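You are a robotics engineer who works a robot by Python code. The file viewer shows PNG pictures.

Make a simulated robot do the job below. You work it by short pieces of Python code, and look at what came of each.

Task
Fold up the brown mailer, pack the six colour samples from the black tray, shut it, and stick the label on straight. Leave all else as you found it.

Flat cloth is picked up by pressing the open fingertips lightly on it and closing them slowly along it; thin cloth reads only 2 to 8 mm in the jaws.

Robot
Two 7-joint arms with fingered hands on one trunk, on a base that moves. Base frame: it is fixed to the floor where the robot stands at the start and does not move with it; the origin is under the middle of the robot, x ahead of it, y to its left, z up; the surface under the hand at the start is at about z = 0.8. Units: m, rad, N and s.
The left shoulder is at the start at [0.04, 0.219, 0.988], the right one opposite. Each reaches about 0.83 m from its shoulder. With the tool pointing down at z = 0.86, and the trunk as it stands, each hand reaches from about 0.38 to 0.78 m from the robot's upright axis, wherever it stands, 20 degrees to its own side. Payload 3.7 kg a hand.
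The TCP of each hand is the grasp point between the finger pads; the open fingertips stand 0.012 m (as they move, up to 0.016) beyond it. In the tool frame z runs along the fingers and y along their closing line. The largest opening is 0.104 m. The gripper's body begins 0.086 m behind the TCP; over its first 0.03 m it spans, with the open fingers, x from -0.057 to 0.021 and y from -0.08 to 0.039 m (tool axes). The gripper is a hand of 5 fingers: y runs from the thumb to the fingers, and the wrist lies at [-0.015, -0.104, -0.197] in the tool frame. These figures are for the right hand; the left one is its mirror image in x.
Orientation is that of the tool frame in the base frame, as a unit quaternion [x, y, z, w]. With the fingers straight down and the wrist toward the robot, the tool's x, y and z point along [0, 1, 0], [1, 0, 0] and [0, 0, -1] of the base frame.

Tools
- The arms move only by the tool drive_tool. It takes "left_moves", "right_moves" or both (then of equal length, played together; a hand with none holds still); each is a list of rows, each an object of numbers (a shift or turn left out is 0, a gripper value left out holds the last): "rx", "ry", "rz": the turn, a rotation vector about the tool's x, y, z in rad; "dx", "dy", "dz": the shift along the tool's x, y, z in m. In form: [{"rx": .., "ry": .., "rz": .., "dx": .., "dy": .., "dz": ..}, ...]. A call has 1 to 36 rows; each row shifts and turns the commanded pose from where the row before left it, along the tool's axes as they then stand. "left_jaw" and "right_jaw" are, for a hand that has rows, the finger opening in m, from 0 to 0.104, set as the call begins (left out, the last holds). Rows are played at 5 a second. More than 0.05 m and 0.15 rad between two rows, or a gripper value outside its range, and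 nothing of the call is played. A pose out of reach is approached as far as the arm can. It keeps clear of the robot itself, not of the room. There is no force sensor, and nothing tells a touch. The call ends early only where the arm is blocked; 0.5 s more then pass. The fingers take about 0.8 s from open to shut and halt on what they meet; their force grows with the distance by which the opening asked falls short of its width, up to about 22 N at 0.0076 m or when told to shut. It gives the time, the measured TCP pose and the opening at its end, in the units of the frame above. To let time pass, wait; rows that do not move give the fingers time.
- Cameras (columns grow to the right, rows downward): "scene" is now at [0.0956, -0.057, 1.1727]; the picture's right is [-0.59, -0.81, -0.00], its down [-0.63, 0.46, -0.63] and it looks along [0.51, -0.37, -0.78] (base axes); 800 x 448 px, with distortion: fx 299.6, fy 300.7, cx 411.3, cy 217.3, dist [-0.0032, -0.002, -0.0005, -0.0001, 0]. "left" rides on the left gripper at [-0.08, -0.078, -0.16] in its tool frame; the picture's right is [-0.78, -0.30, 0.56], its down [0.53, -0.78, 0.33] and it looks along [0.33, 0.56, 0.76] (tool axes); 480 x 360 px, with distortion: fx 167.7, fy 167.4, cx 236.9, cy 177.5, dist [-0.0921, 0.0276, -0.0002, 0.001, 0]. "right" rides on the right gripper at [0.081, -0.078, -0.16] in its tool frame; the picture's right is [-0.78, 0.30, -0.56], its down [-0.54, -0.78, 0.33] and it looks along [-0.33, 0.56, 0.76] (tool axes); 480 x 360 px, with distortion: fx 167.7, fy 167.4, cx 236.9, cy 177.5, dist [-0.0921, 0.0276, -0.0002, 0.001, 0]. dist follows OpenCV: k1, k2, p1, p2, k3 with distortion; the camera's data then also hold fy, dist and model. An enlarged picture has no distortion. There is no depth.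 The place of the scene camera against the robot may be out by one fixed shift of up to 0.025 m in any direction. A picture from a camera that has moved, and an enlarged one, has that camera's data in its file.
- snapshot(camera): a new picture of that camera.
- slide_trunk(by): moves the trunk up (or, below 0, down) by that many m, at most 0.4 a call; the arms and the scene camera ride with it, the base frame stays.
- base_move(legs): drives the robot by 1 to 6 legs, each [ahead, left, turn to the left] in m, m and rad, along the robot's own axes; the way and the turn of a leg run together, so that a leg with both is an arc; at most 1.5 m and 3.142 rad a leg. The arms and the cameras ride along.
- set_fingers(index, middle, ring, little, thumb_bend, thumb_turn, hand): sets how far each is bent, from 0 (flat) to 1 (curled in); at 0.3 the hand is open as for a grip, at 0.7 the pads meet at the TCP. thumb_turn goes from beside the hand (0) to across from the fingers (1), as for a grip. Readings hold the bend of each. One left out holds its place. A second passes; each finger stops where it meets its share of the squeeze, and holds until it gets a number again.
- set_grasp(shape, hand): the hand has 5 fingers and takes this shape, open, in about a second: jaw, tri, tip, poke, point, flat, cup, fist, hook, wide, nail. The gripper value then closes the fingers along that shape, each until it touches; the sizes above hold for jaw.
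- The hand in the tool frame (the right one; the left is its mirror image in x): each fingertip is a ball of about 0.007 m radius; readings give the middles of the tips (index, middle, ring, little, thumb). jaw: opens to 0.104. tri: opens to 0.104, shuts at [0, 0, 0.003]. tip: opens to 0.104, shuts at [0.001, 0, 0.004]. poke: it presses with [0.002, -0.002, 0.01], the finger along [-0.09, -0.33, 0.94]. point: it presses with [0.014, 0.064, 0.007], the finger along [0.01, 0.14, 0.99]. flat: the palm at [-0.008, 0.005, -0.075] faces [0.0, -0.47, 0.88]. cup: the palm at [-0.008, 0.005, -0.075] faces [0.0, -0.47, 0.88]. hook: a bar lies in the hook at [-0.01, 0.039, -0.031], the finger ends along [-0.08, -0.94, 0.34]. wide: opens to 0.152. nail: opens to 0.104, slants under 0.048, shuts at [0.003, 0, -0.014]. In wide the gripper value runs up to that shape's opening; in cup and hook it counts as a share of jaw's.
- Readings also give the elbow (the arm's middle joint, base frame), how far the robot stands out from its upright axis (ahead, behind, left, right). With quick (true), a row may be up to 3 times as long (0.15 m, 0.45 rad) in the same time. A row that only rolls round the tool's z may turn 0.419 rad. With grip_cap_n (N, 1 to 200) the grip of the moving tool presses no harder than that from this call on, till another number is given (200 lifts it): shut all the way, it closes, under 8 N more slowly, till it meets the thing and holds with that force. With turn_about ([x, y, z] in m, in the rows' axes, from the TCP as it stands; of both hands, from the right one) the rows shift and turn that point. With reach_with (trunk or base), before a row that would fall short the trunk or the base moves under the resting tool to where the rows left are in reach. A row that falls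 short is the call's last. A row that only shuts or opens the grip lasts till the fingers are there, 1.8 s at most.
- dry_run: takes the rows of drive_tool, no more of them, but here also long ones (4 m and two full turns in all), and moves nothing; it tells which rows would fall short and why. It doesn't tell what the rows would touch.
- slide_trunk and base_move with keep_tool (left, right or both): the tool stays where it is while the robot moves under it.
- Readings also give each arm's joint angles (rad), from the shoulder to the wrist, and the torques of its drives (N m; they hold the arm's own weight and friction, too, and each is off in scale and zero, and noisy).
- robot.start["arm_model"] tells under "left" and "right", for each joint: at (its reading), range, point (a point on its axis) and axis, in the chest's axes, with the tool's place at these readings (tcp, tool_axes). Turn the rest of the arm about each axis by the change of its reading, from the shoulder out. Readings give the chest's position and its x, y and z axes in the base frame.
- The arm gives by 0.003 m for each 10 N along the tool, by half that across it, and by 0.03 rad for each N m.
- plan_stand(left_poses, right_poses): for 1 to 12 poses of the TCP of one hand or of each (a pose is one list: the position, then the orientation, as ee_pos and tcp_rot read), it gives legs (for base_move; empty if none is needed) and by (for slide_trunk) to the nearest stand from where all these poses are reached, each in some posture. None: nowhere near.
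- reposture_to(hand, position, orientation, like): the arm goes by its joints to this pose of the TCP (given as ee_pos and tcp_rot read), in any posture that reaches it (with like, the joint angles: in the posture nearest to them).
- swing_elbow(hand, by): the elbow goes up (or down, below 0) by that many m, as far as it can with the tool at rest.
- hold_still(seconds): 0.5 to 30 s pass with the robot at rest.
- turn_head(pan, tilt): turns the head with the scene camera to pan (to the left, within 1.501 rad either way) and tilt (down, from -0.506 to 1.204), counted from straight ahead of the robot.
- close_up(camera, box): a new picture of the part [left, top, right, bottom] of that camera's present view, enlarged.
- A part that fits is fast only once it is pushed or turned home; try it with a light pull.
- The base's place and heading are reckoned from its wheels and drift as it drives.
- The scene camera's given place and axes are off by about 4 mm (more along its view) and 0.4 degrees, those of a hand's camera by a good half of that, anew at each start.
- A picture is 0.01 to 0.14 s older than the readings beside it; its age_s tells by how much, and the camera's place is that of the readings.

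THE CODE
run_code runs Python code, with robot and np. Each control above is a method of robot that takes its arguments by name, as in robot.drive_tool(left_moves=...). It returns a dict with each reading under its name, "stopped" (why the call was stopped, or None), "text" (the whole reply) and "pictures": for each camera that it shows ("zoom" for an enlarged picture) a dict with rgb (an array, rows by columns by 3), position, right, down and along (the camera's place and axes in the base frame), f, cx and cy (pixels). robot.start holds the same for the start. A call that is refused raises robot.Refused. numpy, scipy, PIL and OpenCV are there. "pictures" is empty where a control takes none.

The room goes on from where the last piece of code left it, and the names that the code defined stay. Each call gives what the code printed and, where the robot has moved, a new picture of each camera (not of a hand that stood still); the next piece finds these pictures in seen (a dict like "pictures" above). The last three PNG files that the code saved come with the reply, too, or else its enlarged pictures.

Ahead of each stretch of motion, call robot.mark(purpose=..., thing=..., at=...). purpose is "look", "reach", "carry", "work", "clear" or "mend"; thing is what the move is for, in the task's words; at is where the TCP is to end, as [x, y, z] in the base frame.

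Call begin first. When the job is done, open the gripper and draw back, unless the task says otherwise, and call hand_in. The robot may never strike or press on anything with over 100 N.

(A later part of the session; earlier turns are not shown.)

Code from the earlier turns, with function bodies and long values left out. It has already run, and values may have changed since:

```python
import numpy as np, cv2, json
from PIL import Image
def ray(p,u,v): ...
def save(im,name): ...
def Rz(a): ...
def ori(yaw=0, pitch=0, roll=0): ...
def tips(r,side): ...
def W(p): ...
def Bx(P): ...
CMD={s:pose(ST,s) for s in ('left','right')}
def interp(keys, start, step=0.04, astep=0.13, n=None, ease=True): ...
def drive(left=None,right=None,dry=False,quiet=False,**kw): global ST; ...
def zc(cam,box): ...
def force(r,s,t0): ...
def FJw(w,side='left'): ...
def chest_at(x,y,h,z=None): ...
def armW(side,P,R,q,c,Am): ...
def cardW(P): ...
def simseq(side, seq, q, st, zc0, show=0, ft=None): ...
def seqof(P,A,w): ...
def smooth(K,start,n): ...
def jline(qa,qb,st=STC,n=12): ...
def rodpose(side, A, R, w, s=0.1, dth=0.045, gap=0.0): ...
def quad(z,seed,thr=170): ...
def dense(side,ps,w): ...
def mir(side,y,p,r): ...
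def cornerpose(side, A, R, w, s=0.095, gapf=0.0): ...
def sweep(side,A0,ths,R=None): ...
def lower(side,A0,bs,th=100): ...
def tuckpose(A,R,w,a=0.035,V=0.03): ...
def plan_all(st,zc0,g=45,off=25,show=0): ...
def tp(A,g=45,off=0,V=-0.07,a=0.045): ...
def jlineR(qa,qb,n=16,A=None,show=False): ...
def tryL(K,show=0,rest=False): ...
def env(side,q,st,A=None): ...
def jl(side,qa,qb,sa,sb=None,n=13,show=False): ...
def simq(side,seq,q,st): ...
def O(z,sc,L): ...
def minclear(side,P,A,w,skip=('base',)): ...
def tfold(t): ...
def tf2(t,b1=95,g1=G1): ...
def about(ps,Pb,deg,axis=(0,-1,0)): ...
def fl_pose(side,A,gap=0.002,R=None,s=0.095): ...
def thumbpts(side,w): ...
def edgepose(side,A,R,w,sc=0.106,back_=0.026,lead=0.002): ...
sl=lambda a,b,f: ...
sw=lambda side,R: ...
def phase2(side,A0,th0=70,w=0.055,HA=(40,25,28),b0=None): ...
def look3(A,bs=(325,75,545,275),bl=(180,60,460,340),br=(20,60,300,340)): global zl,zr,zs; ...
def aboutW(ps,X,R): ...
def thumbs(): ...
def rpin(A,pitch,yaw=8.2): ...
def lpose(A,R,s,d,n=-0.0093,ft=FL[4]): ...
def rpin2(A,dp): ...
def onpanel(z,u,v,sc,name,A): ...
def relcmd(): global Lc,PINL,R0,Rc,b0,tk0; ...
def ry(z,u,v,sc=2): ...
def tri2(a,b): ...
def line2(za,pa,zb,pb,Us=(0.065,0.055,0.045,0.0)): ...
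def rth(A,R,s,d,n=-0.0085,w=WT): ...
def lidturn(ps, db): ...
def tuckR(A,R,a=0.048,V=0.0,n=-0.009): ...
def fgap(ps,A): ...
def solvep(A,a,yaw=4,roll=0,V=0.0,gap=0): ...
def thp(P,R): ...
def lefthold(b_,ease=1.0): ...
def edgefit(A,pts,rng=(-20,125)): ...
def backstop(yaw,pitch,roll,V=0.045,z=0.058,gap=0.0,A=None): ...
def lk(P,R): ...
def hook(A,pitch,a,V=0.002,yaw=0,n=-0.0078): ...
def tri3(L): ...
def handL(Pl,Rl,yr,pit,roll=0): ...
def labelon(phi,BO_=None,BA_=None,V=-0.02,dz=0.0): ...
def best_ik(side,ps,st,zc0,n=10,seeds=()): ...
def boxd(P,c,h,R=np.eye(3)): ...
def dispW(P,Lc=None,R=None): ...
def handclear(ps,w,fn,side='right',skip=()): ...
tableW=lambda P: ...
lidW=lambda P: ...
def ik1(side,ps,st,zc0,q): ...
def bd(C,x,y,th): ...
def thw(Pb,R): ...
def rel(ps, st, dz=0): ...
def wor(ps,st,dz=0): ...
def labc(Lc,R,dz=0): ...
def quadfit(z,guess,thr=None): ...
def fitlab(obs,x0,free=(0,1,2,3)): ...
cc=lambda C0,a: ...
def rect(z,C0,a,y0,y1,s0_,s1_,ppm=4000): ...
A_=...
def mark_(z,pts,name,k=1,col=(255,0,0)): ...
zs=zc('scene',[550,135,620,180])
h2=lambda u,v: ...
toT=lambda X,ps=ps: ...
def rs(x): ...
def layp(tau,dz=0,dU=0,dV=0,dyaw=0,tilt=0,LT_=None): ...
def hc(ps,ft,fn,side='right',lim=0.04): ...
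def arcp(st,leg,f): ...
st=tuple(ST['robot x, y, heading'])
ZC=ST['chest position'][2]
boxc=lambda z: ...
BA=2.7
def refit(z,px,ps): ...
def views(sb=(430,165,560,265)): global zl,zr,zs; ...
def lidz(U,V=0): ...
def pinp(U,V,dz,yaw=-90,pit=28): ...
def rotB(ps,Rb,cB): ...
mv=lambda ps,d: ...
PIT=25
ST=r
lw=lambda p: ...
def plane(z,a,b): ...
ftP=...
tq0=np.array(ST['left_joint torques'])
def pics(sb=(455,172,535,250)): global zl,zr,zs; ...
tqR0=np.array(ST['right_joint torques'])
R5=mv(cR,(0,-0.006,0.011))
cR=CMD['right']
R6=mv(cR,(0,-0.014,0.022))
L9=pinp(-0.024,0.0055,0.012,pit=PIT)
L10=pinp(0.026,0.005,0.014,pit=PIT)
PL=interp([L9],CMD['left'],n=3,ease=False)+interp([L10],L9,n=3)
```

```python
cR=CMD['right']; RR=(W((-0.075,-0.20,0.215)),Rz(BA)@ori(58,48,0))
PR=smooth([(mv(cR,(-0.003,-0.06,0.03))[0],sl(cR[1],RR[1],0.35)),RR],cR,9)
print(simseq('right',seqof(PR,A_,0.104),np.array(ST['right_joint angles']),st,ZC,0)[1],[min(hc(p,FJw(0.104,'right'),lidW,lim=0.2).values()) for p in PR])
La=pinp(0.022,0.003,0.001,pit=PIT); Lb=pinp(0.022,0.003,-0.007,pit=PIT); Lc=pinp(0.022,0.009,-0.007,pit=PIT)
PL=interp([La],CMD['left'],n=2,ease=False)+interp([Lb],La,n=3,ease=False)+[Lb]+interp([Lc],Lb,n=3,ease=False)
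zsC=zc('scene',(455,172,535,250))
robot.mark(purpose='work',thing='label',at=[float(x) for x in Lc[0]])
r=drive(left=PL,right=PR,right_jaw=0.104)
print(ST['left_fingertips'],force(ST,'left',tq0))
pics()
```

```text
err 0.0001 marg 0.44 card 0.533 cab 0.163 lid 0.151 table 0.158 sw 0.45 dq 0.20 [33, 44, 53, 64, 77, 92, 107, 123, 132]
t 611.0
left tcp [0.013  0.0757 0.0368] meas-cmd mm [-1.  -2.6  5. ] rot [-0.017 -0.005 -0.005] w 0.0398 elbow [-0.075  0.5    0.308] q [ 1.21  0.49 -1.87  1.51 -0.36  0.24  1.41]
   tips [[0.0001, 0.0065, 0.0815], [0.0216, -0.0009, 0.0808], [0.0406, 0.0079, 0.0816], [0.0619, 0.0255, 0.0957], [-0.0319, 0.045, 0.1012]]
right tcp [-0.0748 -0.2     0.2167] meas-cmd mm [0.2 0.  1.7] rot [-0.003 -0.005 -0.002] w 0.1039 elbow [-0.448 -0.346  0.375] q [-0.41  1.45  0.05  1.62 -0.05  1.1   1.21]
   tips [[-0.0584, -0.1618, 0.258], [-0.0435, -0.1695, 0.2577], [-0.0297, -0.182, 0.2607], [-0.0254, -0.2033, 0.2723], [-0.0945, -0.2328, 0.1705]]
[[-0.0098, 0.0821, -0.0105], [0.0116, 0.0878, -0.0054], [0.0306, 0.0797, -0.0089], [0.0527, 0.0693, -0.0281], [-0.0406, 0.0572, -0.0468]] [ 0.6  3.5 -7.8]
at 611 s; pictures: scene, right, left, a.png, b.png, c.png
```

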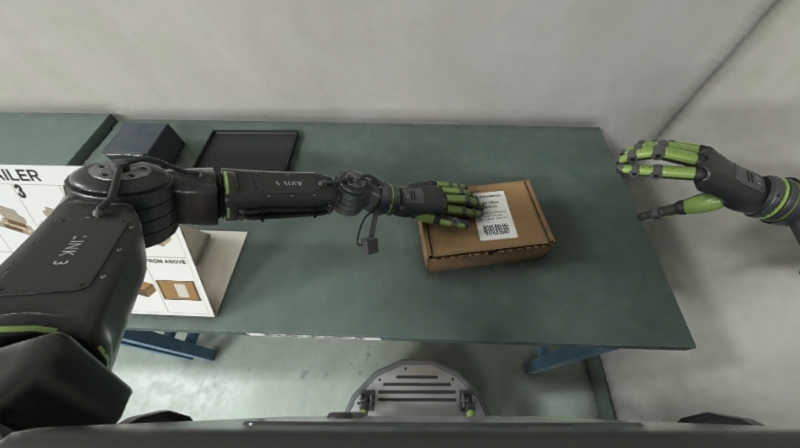

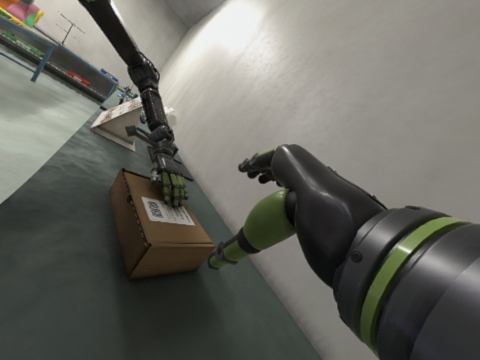

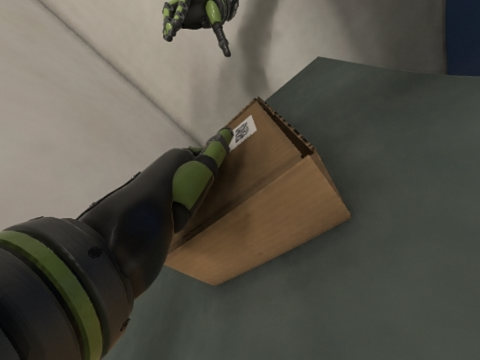

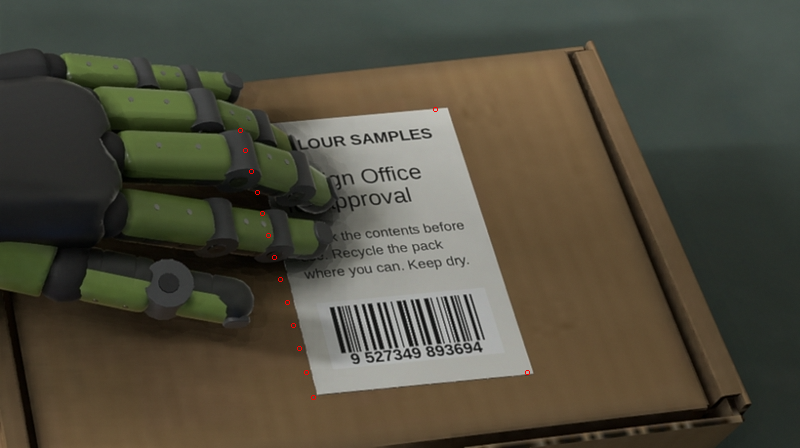

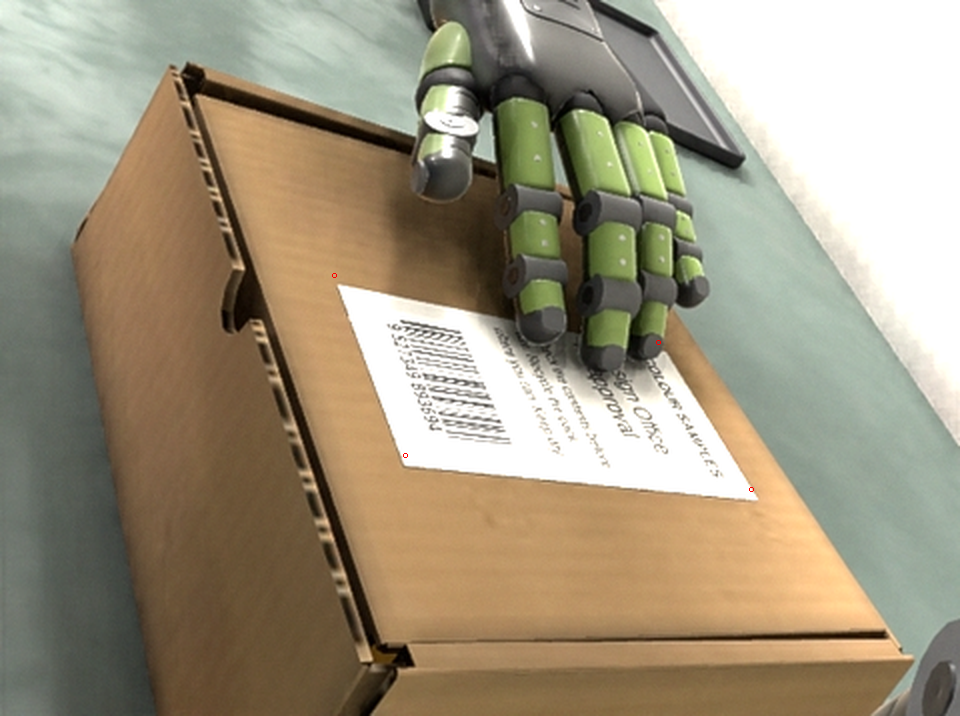

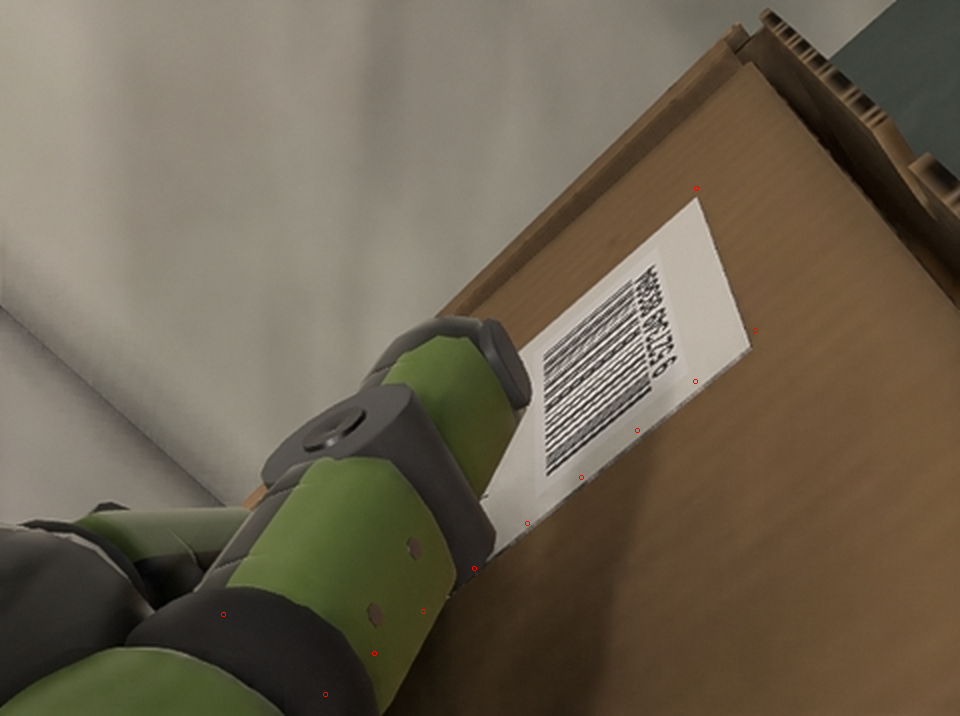

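```python
def labpose(show=None):
    z=zc('scene',(440,170,565,255)); 
    return z
Ld=pinp(0.022,-0.022,-0.008,pit=PIT)
robot.mark(purpose='work',thing='label',at=[float(x) for x in Ld[0]])
r=drive(left=interp([Ld],CMD['left'],n=5,ease=False))
print(ST['left_fingertips'],force(ST,'left',tq0))
pics()
```

```text
t 612.5
left tcp [0.0138 0.0494 0.0345] meas-cmd mm [-0.3  2.1  3.7] rot [-0.02  -0.004  0.001] w 0.0393 elbow [-0.069  0.473  0.305] q [ 1.21  0.41 -1.88  1.45 -0.35  0.22  1.43]
   tips [[0.0017, -0.0199, 0.0805], [0.0218, -0.0287, 0.0808], [0.0407, -0.0202, 0.0817], [0.063, -0.0003, 0.0934], [-0.0309, 0.0186, 0.099]]
[[-0.0093, 0.0828, -0.0114], [0.0107, 0.0903, -0.0066], [0.0296, 0.0826, -0.0101], [0.0527, 0.0693, -0.0281], [-0.0406, 0.0572, -0.0468]] [ 1.3 -4.2 -7.6]
at 612 s; pictures: scene, left, a.png, b.png, c.png
```

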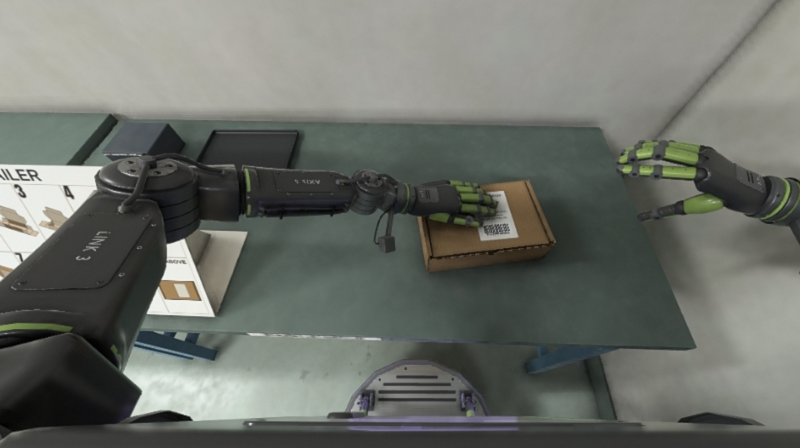

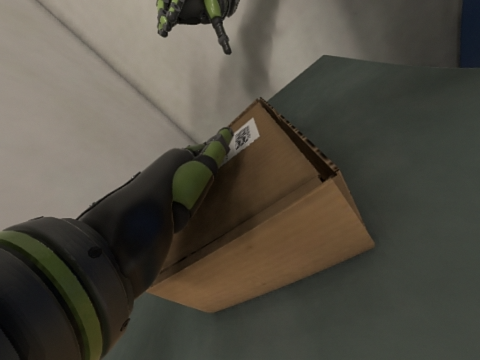

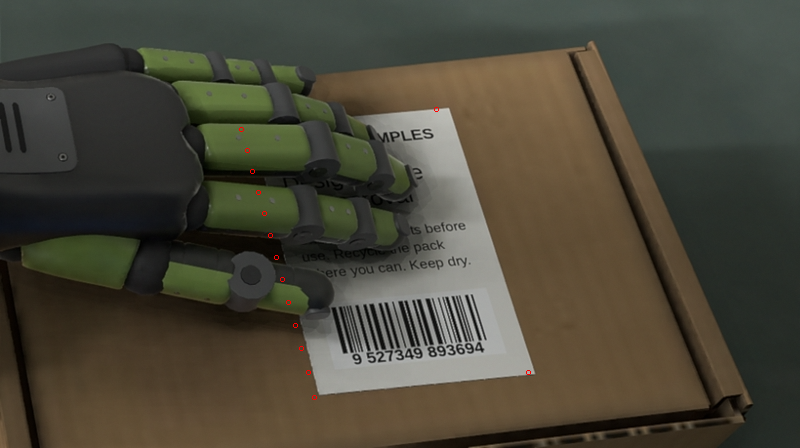

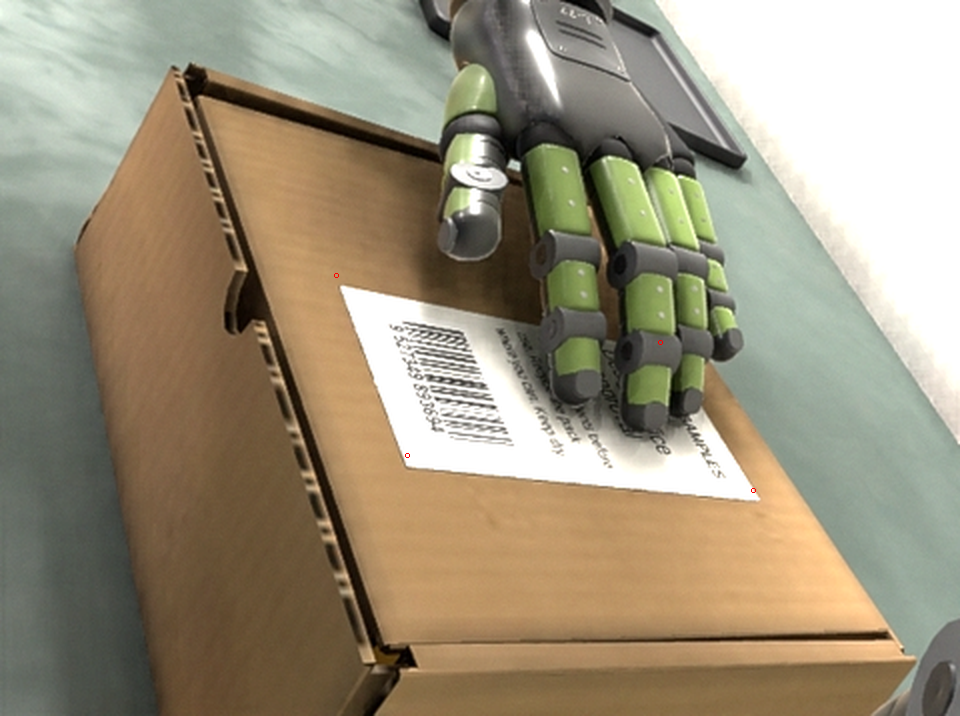

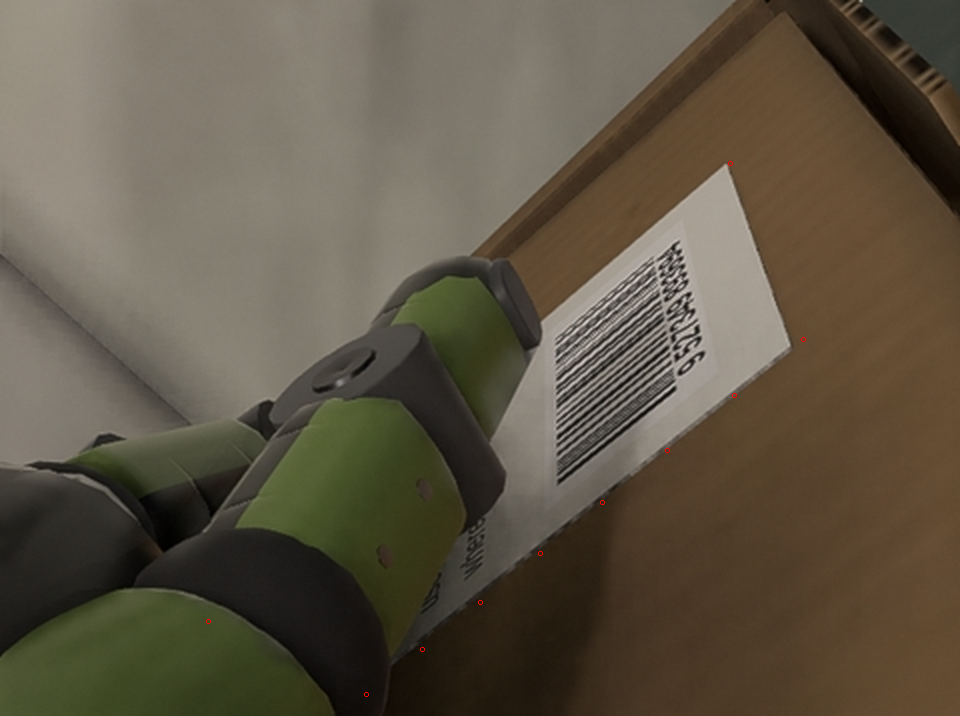

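```python
from scipy.interpolate import CubicSpline
K=np.array([(0.022,-0.022),(0.023,-0.042),(0.012,-0.050),(-0.022,-0.049),(-0.031,-0.039),(-0.031,0.0),(-0.021,0.009),(0.023,0.008),(0.032,-0.001),(0.032,-0.046)])
c=np.r_[0,np.cumsum(np.linalg.norm(np.diff(K,axis=0),axis=1))]; N=29; t=np.linspace(0,c[-1],N+1)[1:]
pts=np.c_[np.interp(t,c,K[:,0]),np.interp(t,c,K[:,1])]
PL=[pinp(u,v,max(-0.011,-0.008-0.0015*(i+1)),pit=PIT) for i,(u,v) in enumerate(pts)]
PL+=[pinp(0.032,-0.049,-0.004,pit=PIT),pinp(0.031,-0.049,0.008,pit=PIT)]
print(simseq('left',seqof(PL,A_,0.104),np.array(ST['left_joint angles']),st,ZC,0)[1])
# way back to a clear rest pose
LR_=(W((-0.10,0.215,0.19)),Rz(BA)@ori(-55,42,0))
PB=smooth([(mv(PL[-1],(-0.008,0.025,0.04))[0],sl(PL[-1][1],LR_[1],0.12)),LR_],PL[-1],9)
c_,Am=chest_at(*st,ZC); q2=np.array(ST['left_joint angles'])
for b in PB:
    q2,e2,m2,pw2,seg2,rad2=armW('left',b[0],b[1],q2,c_,Am); print('m%.2f'%m2,pw2[3].round(2),'card%.3f'%(cardW(seg2)-rad2).min(),min(hc(b,ftP,lidW,'left',0.3).values()),min(hc(b,ftP,cardW,'left',0.9).values()),q2.round(2))
```

```text
err 0.0002 marg 0.60 card 0.057 cab 0.479 lid 0.073 table 0.117 sw 0.44 dq 0.05
m0.63 [0.32 0.08 1.13] card0.072 20 274 [ 1.3   0.36 -1.93  1.47 -0.32  0.16  1.51]
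m0.62 [0.32 0.11 1.15] card0.073 50 250 [ 1.36  0.45 -1.94  1.63 -0.31  0.06  1.54]
m0.62 [0.31 0.14 1.16] card0.073 76 227 [ 1.38  0.56 -1.94  1.79 -0.3  -0.05  1.55]
m0.56 [0.29 0.17 1.16] card0.080 98 208 [ 1.38  0.67 -1.93  1.95 -0.31 -0.17  1.54]
m0.40 [0.27 0.2  1.16] card0.092 114 194 [ 1.34  0.79 -1.9   2.11 -0.33 -0.29  1.54]
m0.25 [0.24 0.23 1.15] card0.111 130 188 [ 1.26  0.91 -1.86  2.26 -0.4  -0.4   1.54]
m0.12 [0.2  0.26 1.14] card0.137 147 190 [ 1.16  1.04 -1.82  2.4  -0.5  -0.49  1.56]
m0.00 [0.16 0.29 1.14] card0.166 162 200 [ 1.03  1.17 -1.78  2.51 -0.66 -0.57  1.63]
m0.00 [0.14 0.3  1.14] card0.173 171 207 [ 0.96  1.23 -1.77  2.51 -0.75 -0.6   1.68]
at 612 s; pictures: none, as the robot has not moved
```

```python
for P_,yw,pt in [((0.0,0.19,0.16),-60,40),((-0.02,0.19,0.15),-55,45),((0.0,0.22,0.15),-50,45),((-0.04,0.2,0.14),-50,50)]:
    LR_=(W(P_),Rz(BA)@ori(yw,pt,0)); PB=smooth([(mv(PL[-1],(-0.003,0.025,0.035))[0],sl(PL[-1][1],LR_[1],0.12)),LR_],PL[-1],8)
    q2=np.array(ST['left_joint angles']); o=[]
    for b in PB:
        q2,e2,m2,pw2,seg2,rad2=armW('left',b[0],b[1],q2,c_,Am); o.append((m2,(cardW(seg2)-rad2).min(),min(hc(b,ftP,lidW,'left',0.3).values())))
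    o=np.array(o); print(P_,yw,pt,o.min(0).round(3),o[-1].round(3),pw2[3].round(2),Bx(b[0]+ftP@b[1].T)[1],hc(b,FJw(0.104),lidW,'left',0.1))
```

```text
(0.0, 0.19, 0.16) -60 40 [ 0.337  0.068 18.   ] [  0.337   0.102 135.   ] [0.19 0.26 1.12] [0.0415 0.1396 0.2202] {}
(-0.02, 0.19, 0.15) -55 45 [ 0.284  0.067 20.   ] [  0.284   0.118 131.   ] [0.15 0.26 1.08] [0.0225 0.1479 0.2155] {'tip4': 92}
(0.0, 0.22, 0.15) -50 45 [ 0.292  0.068 22.   ] [  0.292   0.114 138.   ] [0.14 0.28 1.09] [0.0461 0.1818 0.2155] {}
(-0.04, 0.2, 0.14) -50 50 [ 0.26   0.065 23.   ] [  0.26    0.139 127.   ] [0.1  0.26 1.04] [0.0022 0.1663 0.2104] {'tip4': 94}
at 612 s; pictures: none, as the robot has not moved
```

```python
robot.mark(purpose='work',thing='label',at=[float(x) for x in PL[-3][0]])
r=drive(left=PL)
print(ST['left_fingertips'],force(ST,'left',tq0))
if not r['stopped']:
    LR_=(W((0.0,0.19,0.16)),Rz(BA)@ori(-60,40,0)); PB=smooth([(mv(PL[-1],(-0.003,0.025,0.035))[0],sl(PL[-1][1],LR_[1],0.12)),LR_],PL[-1],8)
    robot.mark(purpose='clear',thing='label',at=[float(x) for x in LR_[0]])
    r=drive(left=PB,left_jaw=0.104)
    print(ST['left_shape'],ST['left_gripper_width'],ST['left_bend'])
zF=zc('scene',[400,165,570,280]); save(zF['rgb'],'a.png')
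zr=zc('right',[100,165,225,285]); im=Image.fromarray(np.clip(zr['rgb']*1.1,0,255).astype(np.uint8)).resize((960,716),Image.LANCZOS); im.save('b.png')
```

```text
t 619.9
left tcp [0.0234 0.0206 0.0468] meas-cmd mm [ 0.4  0.2 -0.2] rot [ 0.003 -0.001 -0.003] w 0.0397 elbow [-0.061  0.445  0.318] q [ 1.27  0.32 -1.91  1.4  -0.39  0.21  1.55]
   tips [[0.0118, -0.0489, 0.0877], [0.0314, -0.0561, 0.0884], [0.051, -0.0484, 0.0904], [0.0726, -0.0307, 0.1044], [-0.0212, -0.0116, 0.1107]]
[[-0.0089, 0.0805, -0.0085], [0.0107, 0.0868, -0.0051], [0.0303, 0.0801, -0.0091], [0.0527, 0.0693, -0.0281], [-0.0406, 0.0572, -0.0468]] [ 4.2 -7.  -3.2]
t 622.0
left tcp [-0.0005  0.1901  0.1604] meas-cmd mm [-0.5  0.1  0.4] rot [-0.002  0.001  0.003] w 0.0 elbow [-0.179  0.648  0.325] q [ 1.    1.06 -1.58  2.18 -0.56 -0.27  1.66]
   tips [[0.0187, 0.1351, 0.2347], [0.044, 0.1357, 0.2426], [0.0586, 0.1553, 0.2423], [0.0635, 0.1874, 0.2333], [-0.0286, 0.158, 0.2331]]
flat 0.0 [0.03, 0.0, 0.0, 0.03, 0.32, 0.0]
at 622 s; pictures: scene, left, a.png, b.png
```

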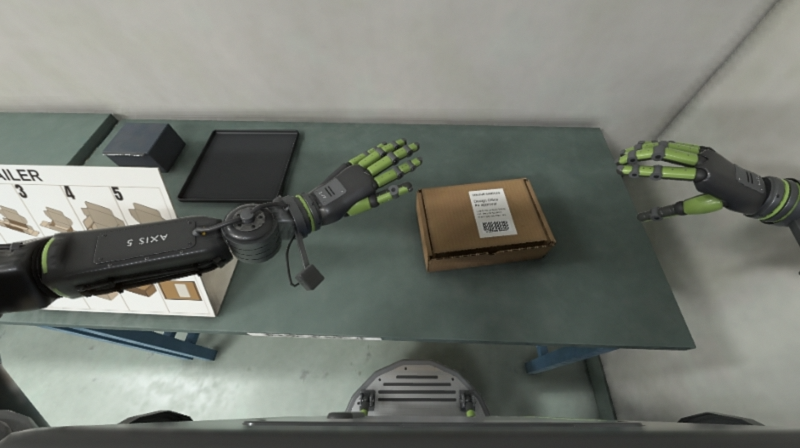

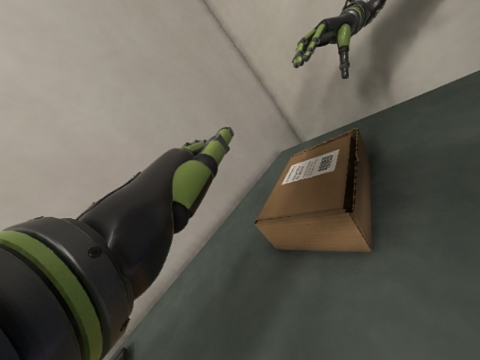

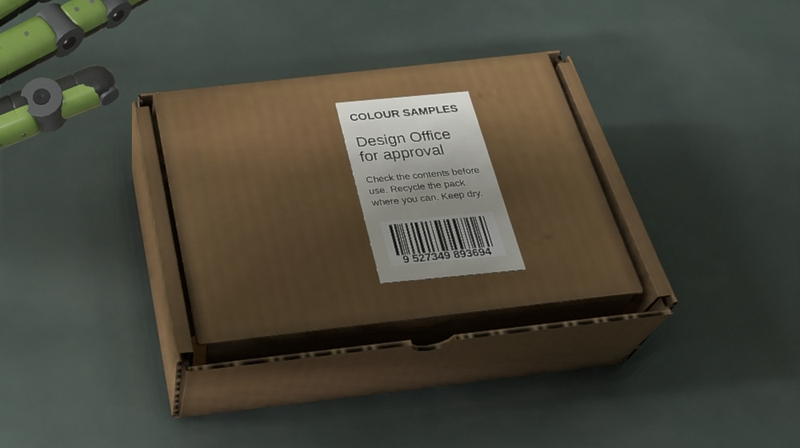

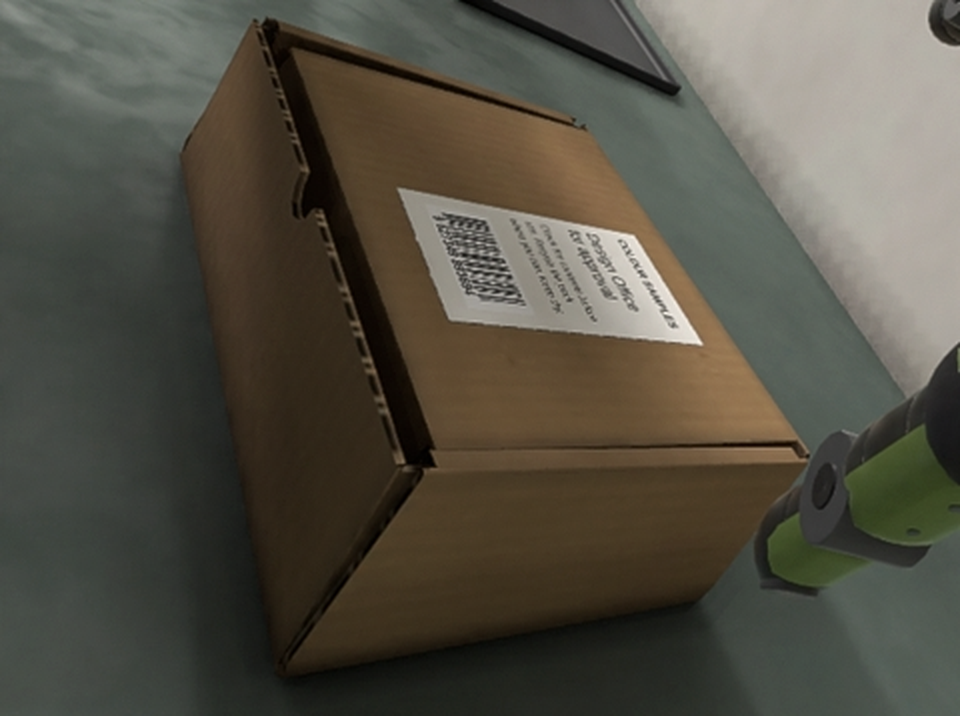

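```python
def both(box,name):
    z=zc('scene',box); save(z['rgb'],name); return z
zR=both([505,170,565,262],'a.png'); zLf=both([405,180,455,278],'b.png')
zl=zc('left',[245,115,385,260]); im=Image.fromarray(np.clip(zl['rgb']*1.4,0,255).astype(np.uint8)).resize((960,716),Image.LANCZOS); im.save('c.png')
for k,a,b in [('lidNL',(197,343),(293,50)),('lidNR',(643,293),(436,446)),('lidFR',(548,52),(797,441)),('wallFR',(571,57),(809,457)),('wallNR',(678,301),(421,472)),('frontR',(670,311),(402,462)),('frontL',(185,368),(255,20))]:
    X,e=tri2(ray(zF,*a),ray(zr,*h2(*b))); print(k,Bx(X),round(e*1000,1))
```

```text
lidNL [-0.0688  0.1155  0.0691] 0.3
lidNR [-0.0708 -0.1148  0.0725] 0.7
lidFR [ 0.0856 -0.1154  0.0754] 1.8
wallFR [ 0.0798 -0.1269  0.078 ] 0.7
wallNR [-0.0802 -0.1278  0.0768] 0.8
frontR [-0.0838 -0.1229  0.0752] 0.3
frontL [-0.0841  0.1242  0.0734] 0.8
at 622 s; pictures: a.png, b.png, c.png
```

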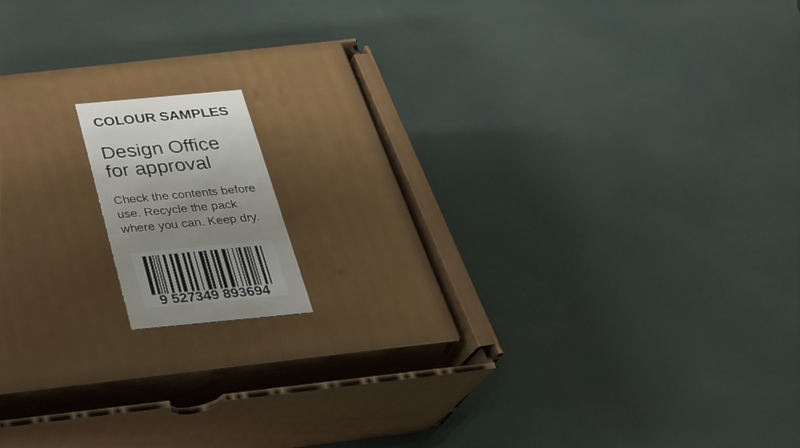

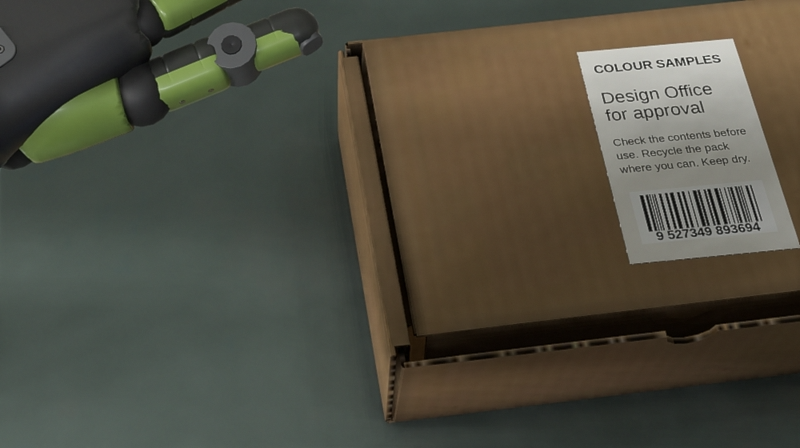

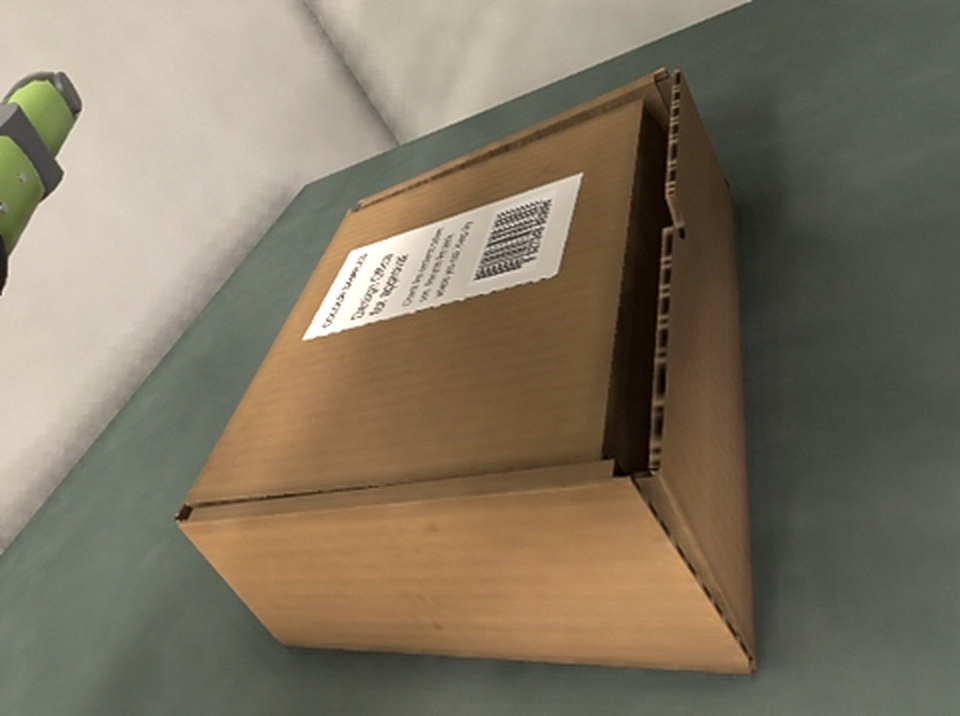

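```python
ftF=np.array(ST['left_fingertips']); print(ftF)
def flatp(U,V,z,yaw=-70,pit=24,roll=0):
    R=Rz(BA)@ori(yaw,pit,roll); return (W((U,V,z+0.007))-R@ftF[1],R)
D0=flatp(0.072,0.0,0.0758+0.02); D1=flatp(0.072,0.0,0.0758); D2=flatp(0.071,0.0,0.0758-0.010); D3=flatp(0.045,0.0,0.0755-0.010)
print(Bx(D1[0]+ftF@D1[1].T).round(4),hc(D1,ftF,lidW,'left',0.03))
cL=CMD['left']; PA=smooth([((cL[0]+D0[0])/2+np.array([0,0,0.012]),sl(cL[1],D0[1],0.6)),D0],cL,7)
PD=PA+interp([D1],D0,n=2,ease=False)+interp([D2],D1,n=2,ease=False)+interp([D3],D2,n=5,ease=False)
q2=np.array(ST['left_joint angles'])
for b in PD:
    q2,e2,m2,pw2,seg2,rad2=armW('left',b[0],b[1],q2,c_,Am); print('m%.2f'%m2,'card%.3f'%(cardW(seg2)-rad2).min(),hc(b,ftF,lidW,'left',0.01))
```

```text
[[-0.0112  0.0916 -0.02  ]
 [ 0.011   0.106  -0.0183]
 [ 0.0335  0.0985 -0.0243]
 [ 0.0538  0.0734 -0.0337]
 [-0.0406  0.0572 -0.0468]]
[[0.0464 0.0054 0.0785]
 [0.072  0.     0.0828]
 [0.09   0.0164 0.0852]
 [0.0999 0.0485 0.0836]
 [0.0043 0.0351 0.089 ]] {'palm': 14, 'f0': -5, 'tip0': -7, 'f1': -1, 'tip1': -3, 'f2': 2, 'tip2': 3, 'f3': 8, 'tip3': 11, 'th': -8, 'tip4': 2}
m0.37 card0.096 {}
m0.44 card0.087 {}
m0.53 card0.078 {}
m0.61 card0.071 {}
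m0.63 card0.067 {}
m0.61 card0.062 {}
m0.60 card0.063 {}
m0.62 card0.061 {'f0': 5, 'tip0': 3, 'f1': 9, 'tip1': 7, 'th': 2}
m0.64 card0.060 {'f0': -5, 'tip0': -7, 'f1': -1, 'tip1': -3, 'f2': 2, 'tip2': 3, 'f3': 8, 'th': -8, 'tip4': 2}
m0.65 card0.059 {'palm': 9, 'f0': -10, 'tip0': -12, 'f1': -6, 'tip1': -8, 'f2': -3, 'tip2': 0, 'f3': 4, 'tip3': 9, 'th': -13, 'tip4': -3}
m0.66 card0.059 {'palm': 4, 'f0': -15, 'tip0': -17, 'f1': -11, 'tip1': -13, 'f2': -7, 'tip2': -1, 'f3': -1, 'tip3': 9, 'th': -18, 'tip4': -8}
m0.66 card0.059 {'palm': 4, 'f0': -15, 'tip0': -17, 'f1': -11, 'tip1': -13, 'f2': -8, 'tip2': -6, 'f3': -4, 'tip3': 4, 'th': -18, 'tip4': -8}
m0.65 card0.059 {'palm': 4, 'f0': -15, 'tip0': -17, 'f1': -11, 'tip1': -13, 'f2': -8, 'tip2': -10, 'f3': -7, 'tip3': -2, 'th': -18, 'tip4': -8}
m0.65 card0.060 {'palm': 4, 'f0': -15, 'tip0': -17, 'f1': -11, 'tip1': -13, 'f2': -8, 'tip2': -10, 'f3': -8, 'tip3': -7, 'th': -18, 'tip4': -8}
m0.65 card0.060 {'palm': 4, 'f0': -15, 'tip0': -17, 'f1': -11, 'tip1': -13, 'f2': -8, 'tip2': -11, 'f3': -8, 'tip3': -12, 'th': -18, 'tip4': -8}
m0.65 card0.060 {'palm': 4, 'f0': -15, 'tip0': -17, 'f1': -11, 'tip1': -13, 'f2': -8, 'tip2': -11, 'f3': -8, 'tip3': -12, 'th': -18, 'tip4': -8}
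at 622 s; pictures: none, as the robot has not moved
```

```python
for yw,pt,ro in [(-70,17,4),(-70,15,4),(-65,15,5),(-75,17,5)]:
    D1=flatp(0.072,0.0,0.0758,yw,pt,ro); print(yw,pt,ro,Bx(D1[0]+ftF@D1[1].T).round(4).tolist(),hc(D1,ftF,lidW,'left',0.03),ik1('left',D1,st,ZC,np.array([1.0,0.4,-1.6,1.5,0,0,1.0]))[:2])
fp=lambda U,z:flatp(U,0.0,z,-70,15,4)
D0=fp(0.072,0.0758+0.018); D1=fp(0.072,0.0758); D2=fp(0.071,0.0758-0.009); D3=fp(0.047,0.0755-0.009)
PA=smooth([((cL[0]+D0[0])/2+np.array([0,0,0.012]),sl(cL[1],D0[1],0.6)),D0],cL,7)
PD=PA+interp([D1],D0,n=2,ease=False)+interp([D2],D1,n=2,ease=False)+interp([D3],D2,n=5,ease=False)
q2=np.array(ST['left_joint angles'])
for b in PD:
    q2,e2,m2,pw2,seg2,rad2=armW('left',b[0],b[1],q2,c_,Am); print('m%.2f'%m2,'card%.3f'%(cardW(seg2)-rad2).min(),Bx(b[0]+ftF@b[1].T)[1].round(3),q2.round(2))
drive(left=PD,dry=True)
```

```text
-70 17 4 [[0.0465, 0.0059, 0.0787], [0.072, 0.0, 0.0828], [0.0898, 0.016, 0.0879], [0.0996, 0.048, 0.091], [0.004, 0.0338, 0.0922]] {'palm': 26, 'f0': -3, 'tip0': -7, 'f1': 1, 'tip1': -3, 'f2': 6, 'tip2': 5, 'f3': 14, 'tip3': 14, 'th': 2, 'tip4': 6} (np.float64(0.5590920293857424), np.float64(0.06746142315407883))
-70 15 4 [[0.0464, 0.006, 0.0792], [0.072, 0.0, 0.0828], [0.0898, 0.0159, 0.0882], [0.0996, 0.0478, 0.0922], [0.004, 0.0333, 0.0941]] {'palm': 30, 'f0': -3, 'tip0': -6, 'f1': 1, 'tip1': -3, 'f2': 7, 'tip2': 5, 'f3': 15, 'tip3': 15, 'th': 5, 'tip4': 8} (np.float64(0.5078716528292992), np.float64(0.07522973470216907))
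-65 15 5 [[0.0461, 0.0037, 0.0788], [0.072, 0.0, 0.0828], [0.0883, 0.0173, 0.0886], [0.0951, 0.0499, 0.0929], [0.0012, 0.0271, 0.0931]] {'palm': 29, 'f0': -3, 'tip0': -7, 'f1': 1, 'tip1': -3, 'f2': 7, 'tip2': 4, 'f3': 14, 'tip3': 12, 'th': 4, 'tip4': 7} (np.float64(0.6116203583880311), np.float64(0.06471956395702987))
-75 17 5 [[0.0472, 0.0081, 0.0783], [0.072, 0.0, 0.0828], [0.091, 0.0143, 0.0883], [0.1035, 0.0454, 0.0917], [0.007, 0.0395, 0.0912]] {'palm': 26, 'f0': -4, 'tip0': -7, 'f1': 1, 'tip1': -3, 'f2': 7, 'tip2': 6, 'f3': 17, 'tip3': 17, 'th': 1, 'tip4': 5} (np.float64(0.4867555913522881), np.float64(0.07264556596243427))
m0.35 card0.098 [0.047 0.124 0.235] [ 1.11  1.01 -1.68  2.16 -0.46 -0.29  1.6 ]
m0.39 card0.095 [0.051 0.101 0.218] [ 1.29  0.92 -1.85  2.12 -0.29 -0.32  1.52]
m0.45 card0.090 [0.056 0.079 0.198] [ 1.41  0.81 -1.97  2.07 -0.16 -0.34  1.47]
m0.51 card0.087 [0.06  0.056 0.175] [ 1.49  0.7  -2.05  1.99 -0.07 -0.34  1.46]
m0.45 card0.089 [0.065 0.034 0.147] [ 1.51  0.58 -2.11  1.9  -0.01 -0.33  1.45]
m0.40 card0.094 [0.07  0.011 0.117] [ 1.52  0.46 -2.16  1.79  0.05 -0.31  1.45]
m0.37 card0.100 [0.072 0.    0.101] [ 1.52  0.39 -2.19  1.72  0.08 -0.29  1.45]
m0.38 card0.095 [0.072 0.    0.092] [ 1.49  0.39 -2.18  1.7   0.06 -0.29  1.45]
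m0.39 card0.090 [0.072 0.    0.083] [ 1.46  0.39 -2.17  1.68  0.04 -0.28  1.45]
m0.40 card0.088 [ 0.071 -0.     0.078] [ 1.45  0.39 -2.17  1.67  0.03 -0.28  1.44]
m0.40 card0.085 [ 0.071 -0.     0.074] [ 1.43  0.39 -2.16  1.67  0.02 -0.28  1.44]
m0.40 card0.085 [ 0.066 -0.     0.074] [ 1.43  0.39 -2.16  1.68  0.02 -0.3   1.44]
m0.40 card0.084 [ 0.061 -0.     0.074] [ 1.43  0.4  -2.16  1.7   0.02 -0.31  1.44]
m0.41 card0.083 [0.057 0.    0.074] [ 1.42  0.4  -2.16  1.72  0.01 -0.33  1.44]
m0.41 card0.082 [ 0.052 -0.     0.074] [ 1.42  0.4  -2.16  1.73  0.01 -0.35  1.44]
m0.41 card0.082 [ 0.047 -0.     0.074] [ 1.42  0.41 -2.16  1.75  0.01 -0.36  1.44]
every row is in reach
left fingertips at the last pose, as now bent (base frame): [[0.419, -0.364, 0.869], [0.444, -0.368, 0.874], [0.461, -0.352, 0.878], [0.47, -0.319, 0.882], [0.375, -0.339, 0.884]]
at 622 s; pictures: scene
```

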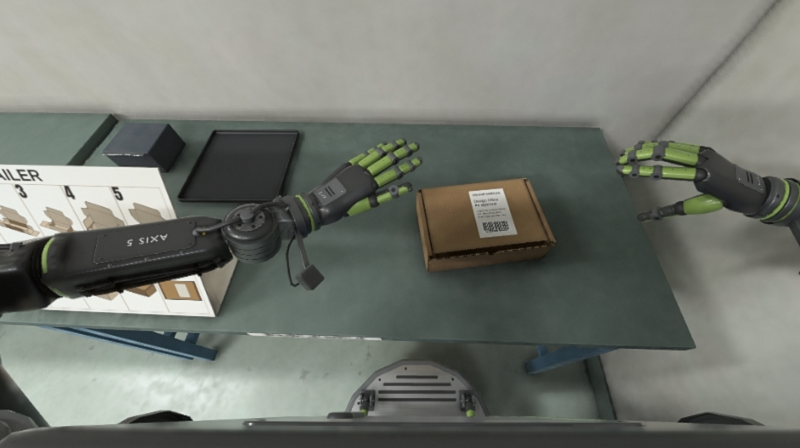

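```python
fp=lambda U,z:flatp(U,0.0,z,-70,20,-7)
D1=fp(0.072,0.0758); print(Bx(D1[0]+ftF@D1[1].T).round(4).tolist(),hc(D1,ftF,lidW,'left',0.03))
D0=fp(0.072,0.0758+0.018); D2=fp(0.071,0.0758-0.010); D3=fp(0.047,0.0755-0.010)
PA=smooth([((cL[0]+D0[0])/2+np.array([0,0,0.012]),sl(cL[1],D0[1],0.6)),D0],cL,7)
PD=PA+interp([D1],D0,n=2,ease=False)+interp([D2],D1,n=2,ease=False)+interp([D3],D2,n=5,ease=False)
print(simseq('left',seqof(PD,A_,0.104),np.array(ST['left_joint angles']),st,ZC,0)[1])
print(Bx(D3[0]+ftF@D3[1].T).round(4).tolist())
```

```text
[[0.0461, 0.0056, 0.0822], [0.072, 0.0, 0.0828], [0.0902, 0.0163, 0.0831], [0.1, 0.0484, 0.0809], [0.006, 0.0352, 0.0991]] {'palm': 18, 'f0': -1, 'tip0': -3, 'f1': 0, 'tip1': -3, 'f2': 1, 'tip2': 2, 'f3': 8, 'tip3': 10, 'th': 4, 'tip4': 13}
err 0.0001 marg 0.36 card 0.063 cab 0.481 lid 0.116 table 0.122 sw 0.33 dq 0.15
[[0.0211, 0.0056, 0.0719], [0.047, -0.0, 0.0725], [0.0652, 0.0163, 0.0728], [0.075, 0.0484, 0.0706], [-0.019, 0.0352, 0.0888]]
at 622 s; pictures: none, as the robot has not moved
```

```python
robot.mark(purpose='mend',thing='brown mailer',at=[float(x) for x in D3[0]])
r=drive(left=PD)
print(ST['left_fingertips'],force(ST,'left',tq0))
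zG=zc('scene',[400,165,570,280]); save(zG['rgb'],'a.png')
zr=zc('right',[100,165,225,285]); im=Image.fromarray(np.clip(zr['rgb']*1.1,0,255).astype(np.uint8)).resize((960,716),Image.LANCZOS); im.save('b.png')
```

```text
t 625.7
left tcp [0.0017 0.082  0.0251] meas-cmd mm [3.  0.3 4.3] rot [-0.013 -0.01   0.011] w 0.0962 elbow [-0.071  0.504  0.316] q [ 1.25  0.5  -1.99  1.68 -0.1  -0.17  1.51]
   tips [[0.0248, 0.0046, 0.0838], [0.0512, 0.0013, 0.0807], [0.0672, 0.0176, 0.08], [0.0786, 0.0504, 0.0761], [-0.0161, 0.0361, 0.0935]]
[[-0.0124, 0.0959, -0.0251], [0.0114, 0.1073, -0.0204], [0.032, 0.0989, -0.0254], [0.0545, 0.0735, -0.0338], [-0.0406, 0.0572, -0.0468]] [-4.7  1.1 -7.3]
at 626 s; pictures: scene, left, a.png, b.png
```

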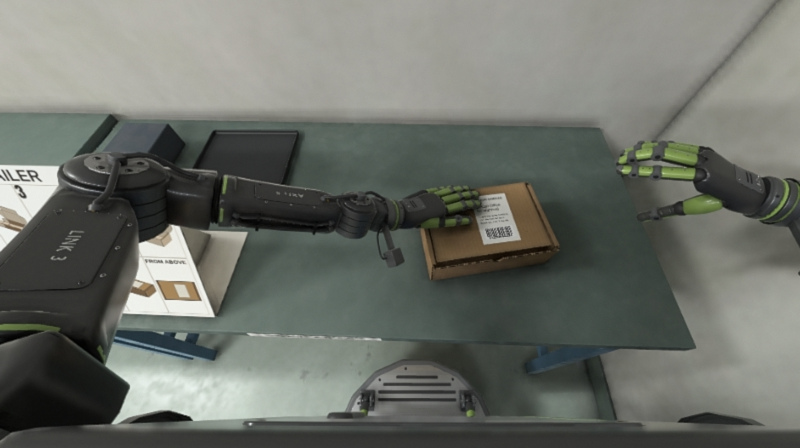

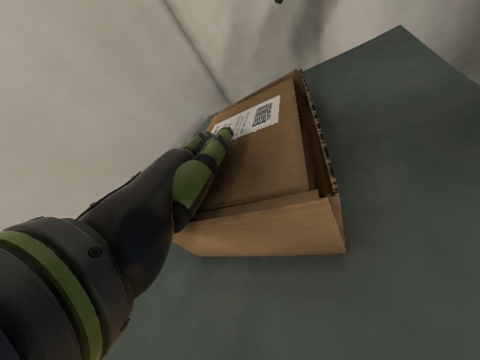

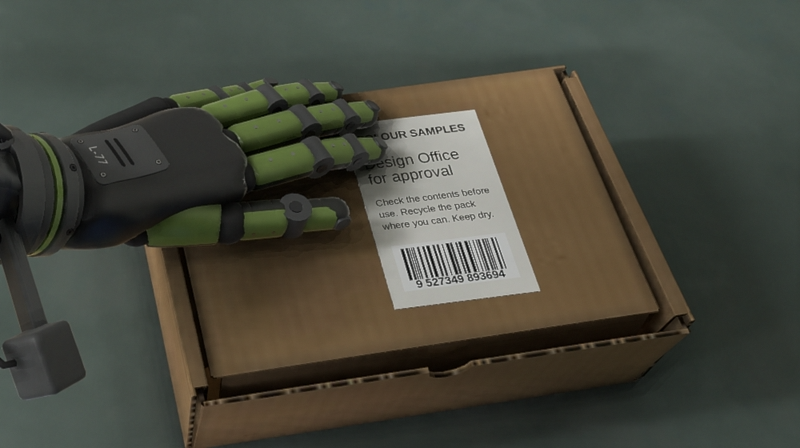

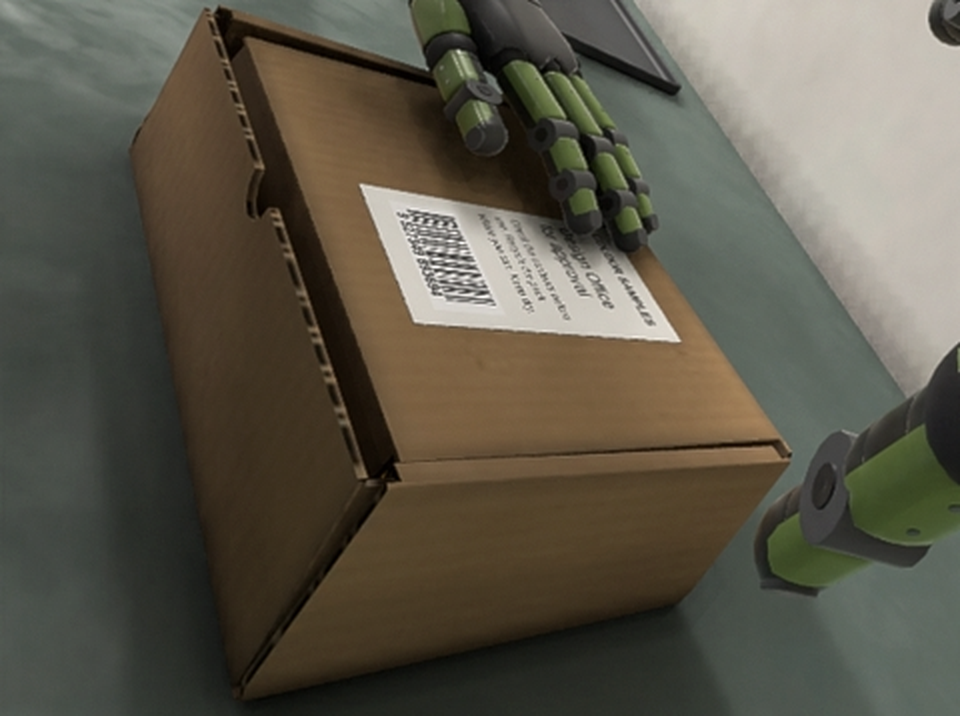

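```python
def gam(a,g=0.45): return (255*(a/255.)**g).astype(np.uint8)
z1=zc('scene',[425,240,500,285]); save(gam(z1['rgb']),'a.png')
z2=zc('scene',[495,228,570,273]); save(gam(z2['rgb']),'b.png')
zl=zc('left',[255,60,375,260]); im=Image.fromarray(gam(zl['rgb'],0.55)).resize((960,716),Image.LANCZOS); im.save('c.png')
```

```text
at 626 s; pictures: a.png, b.png, c.png
```

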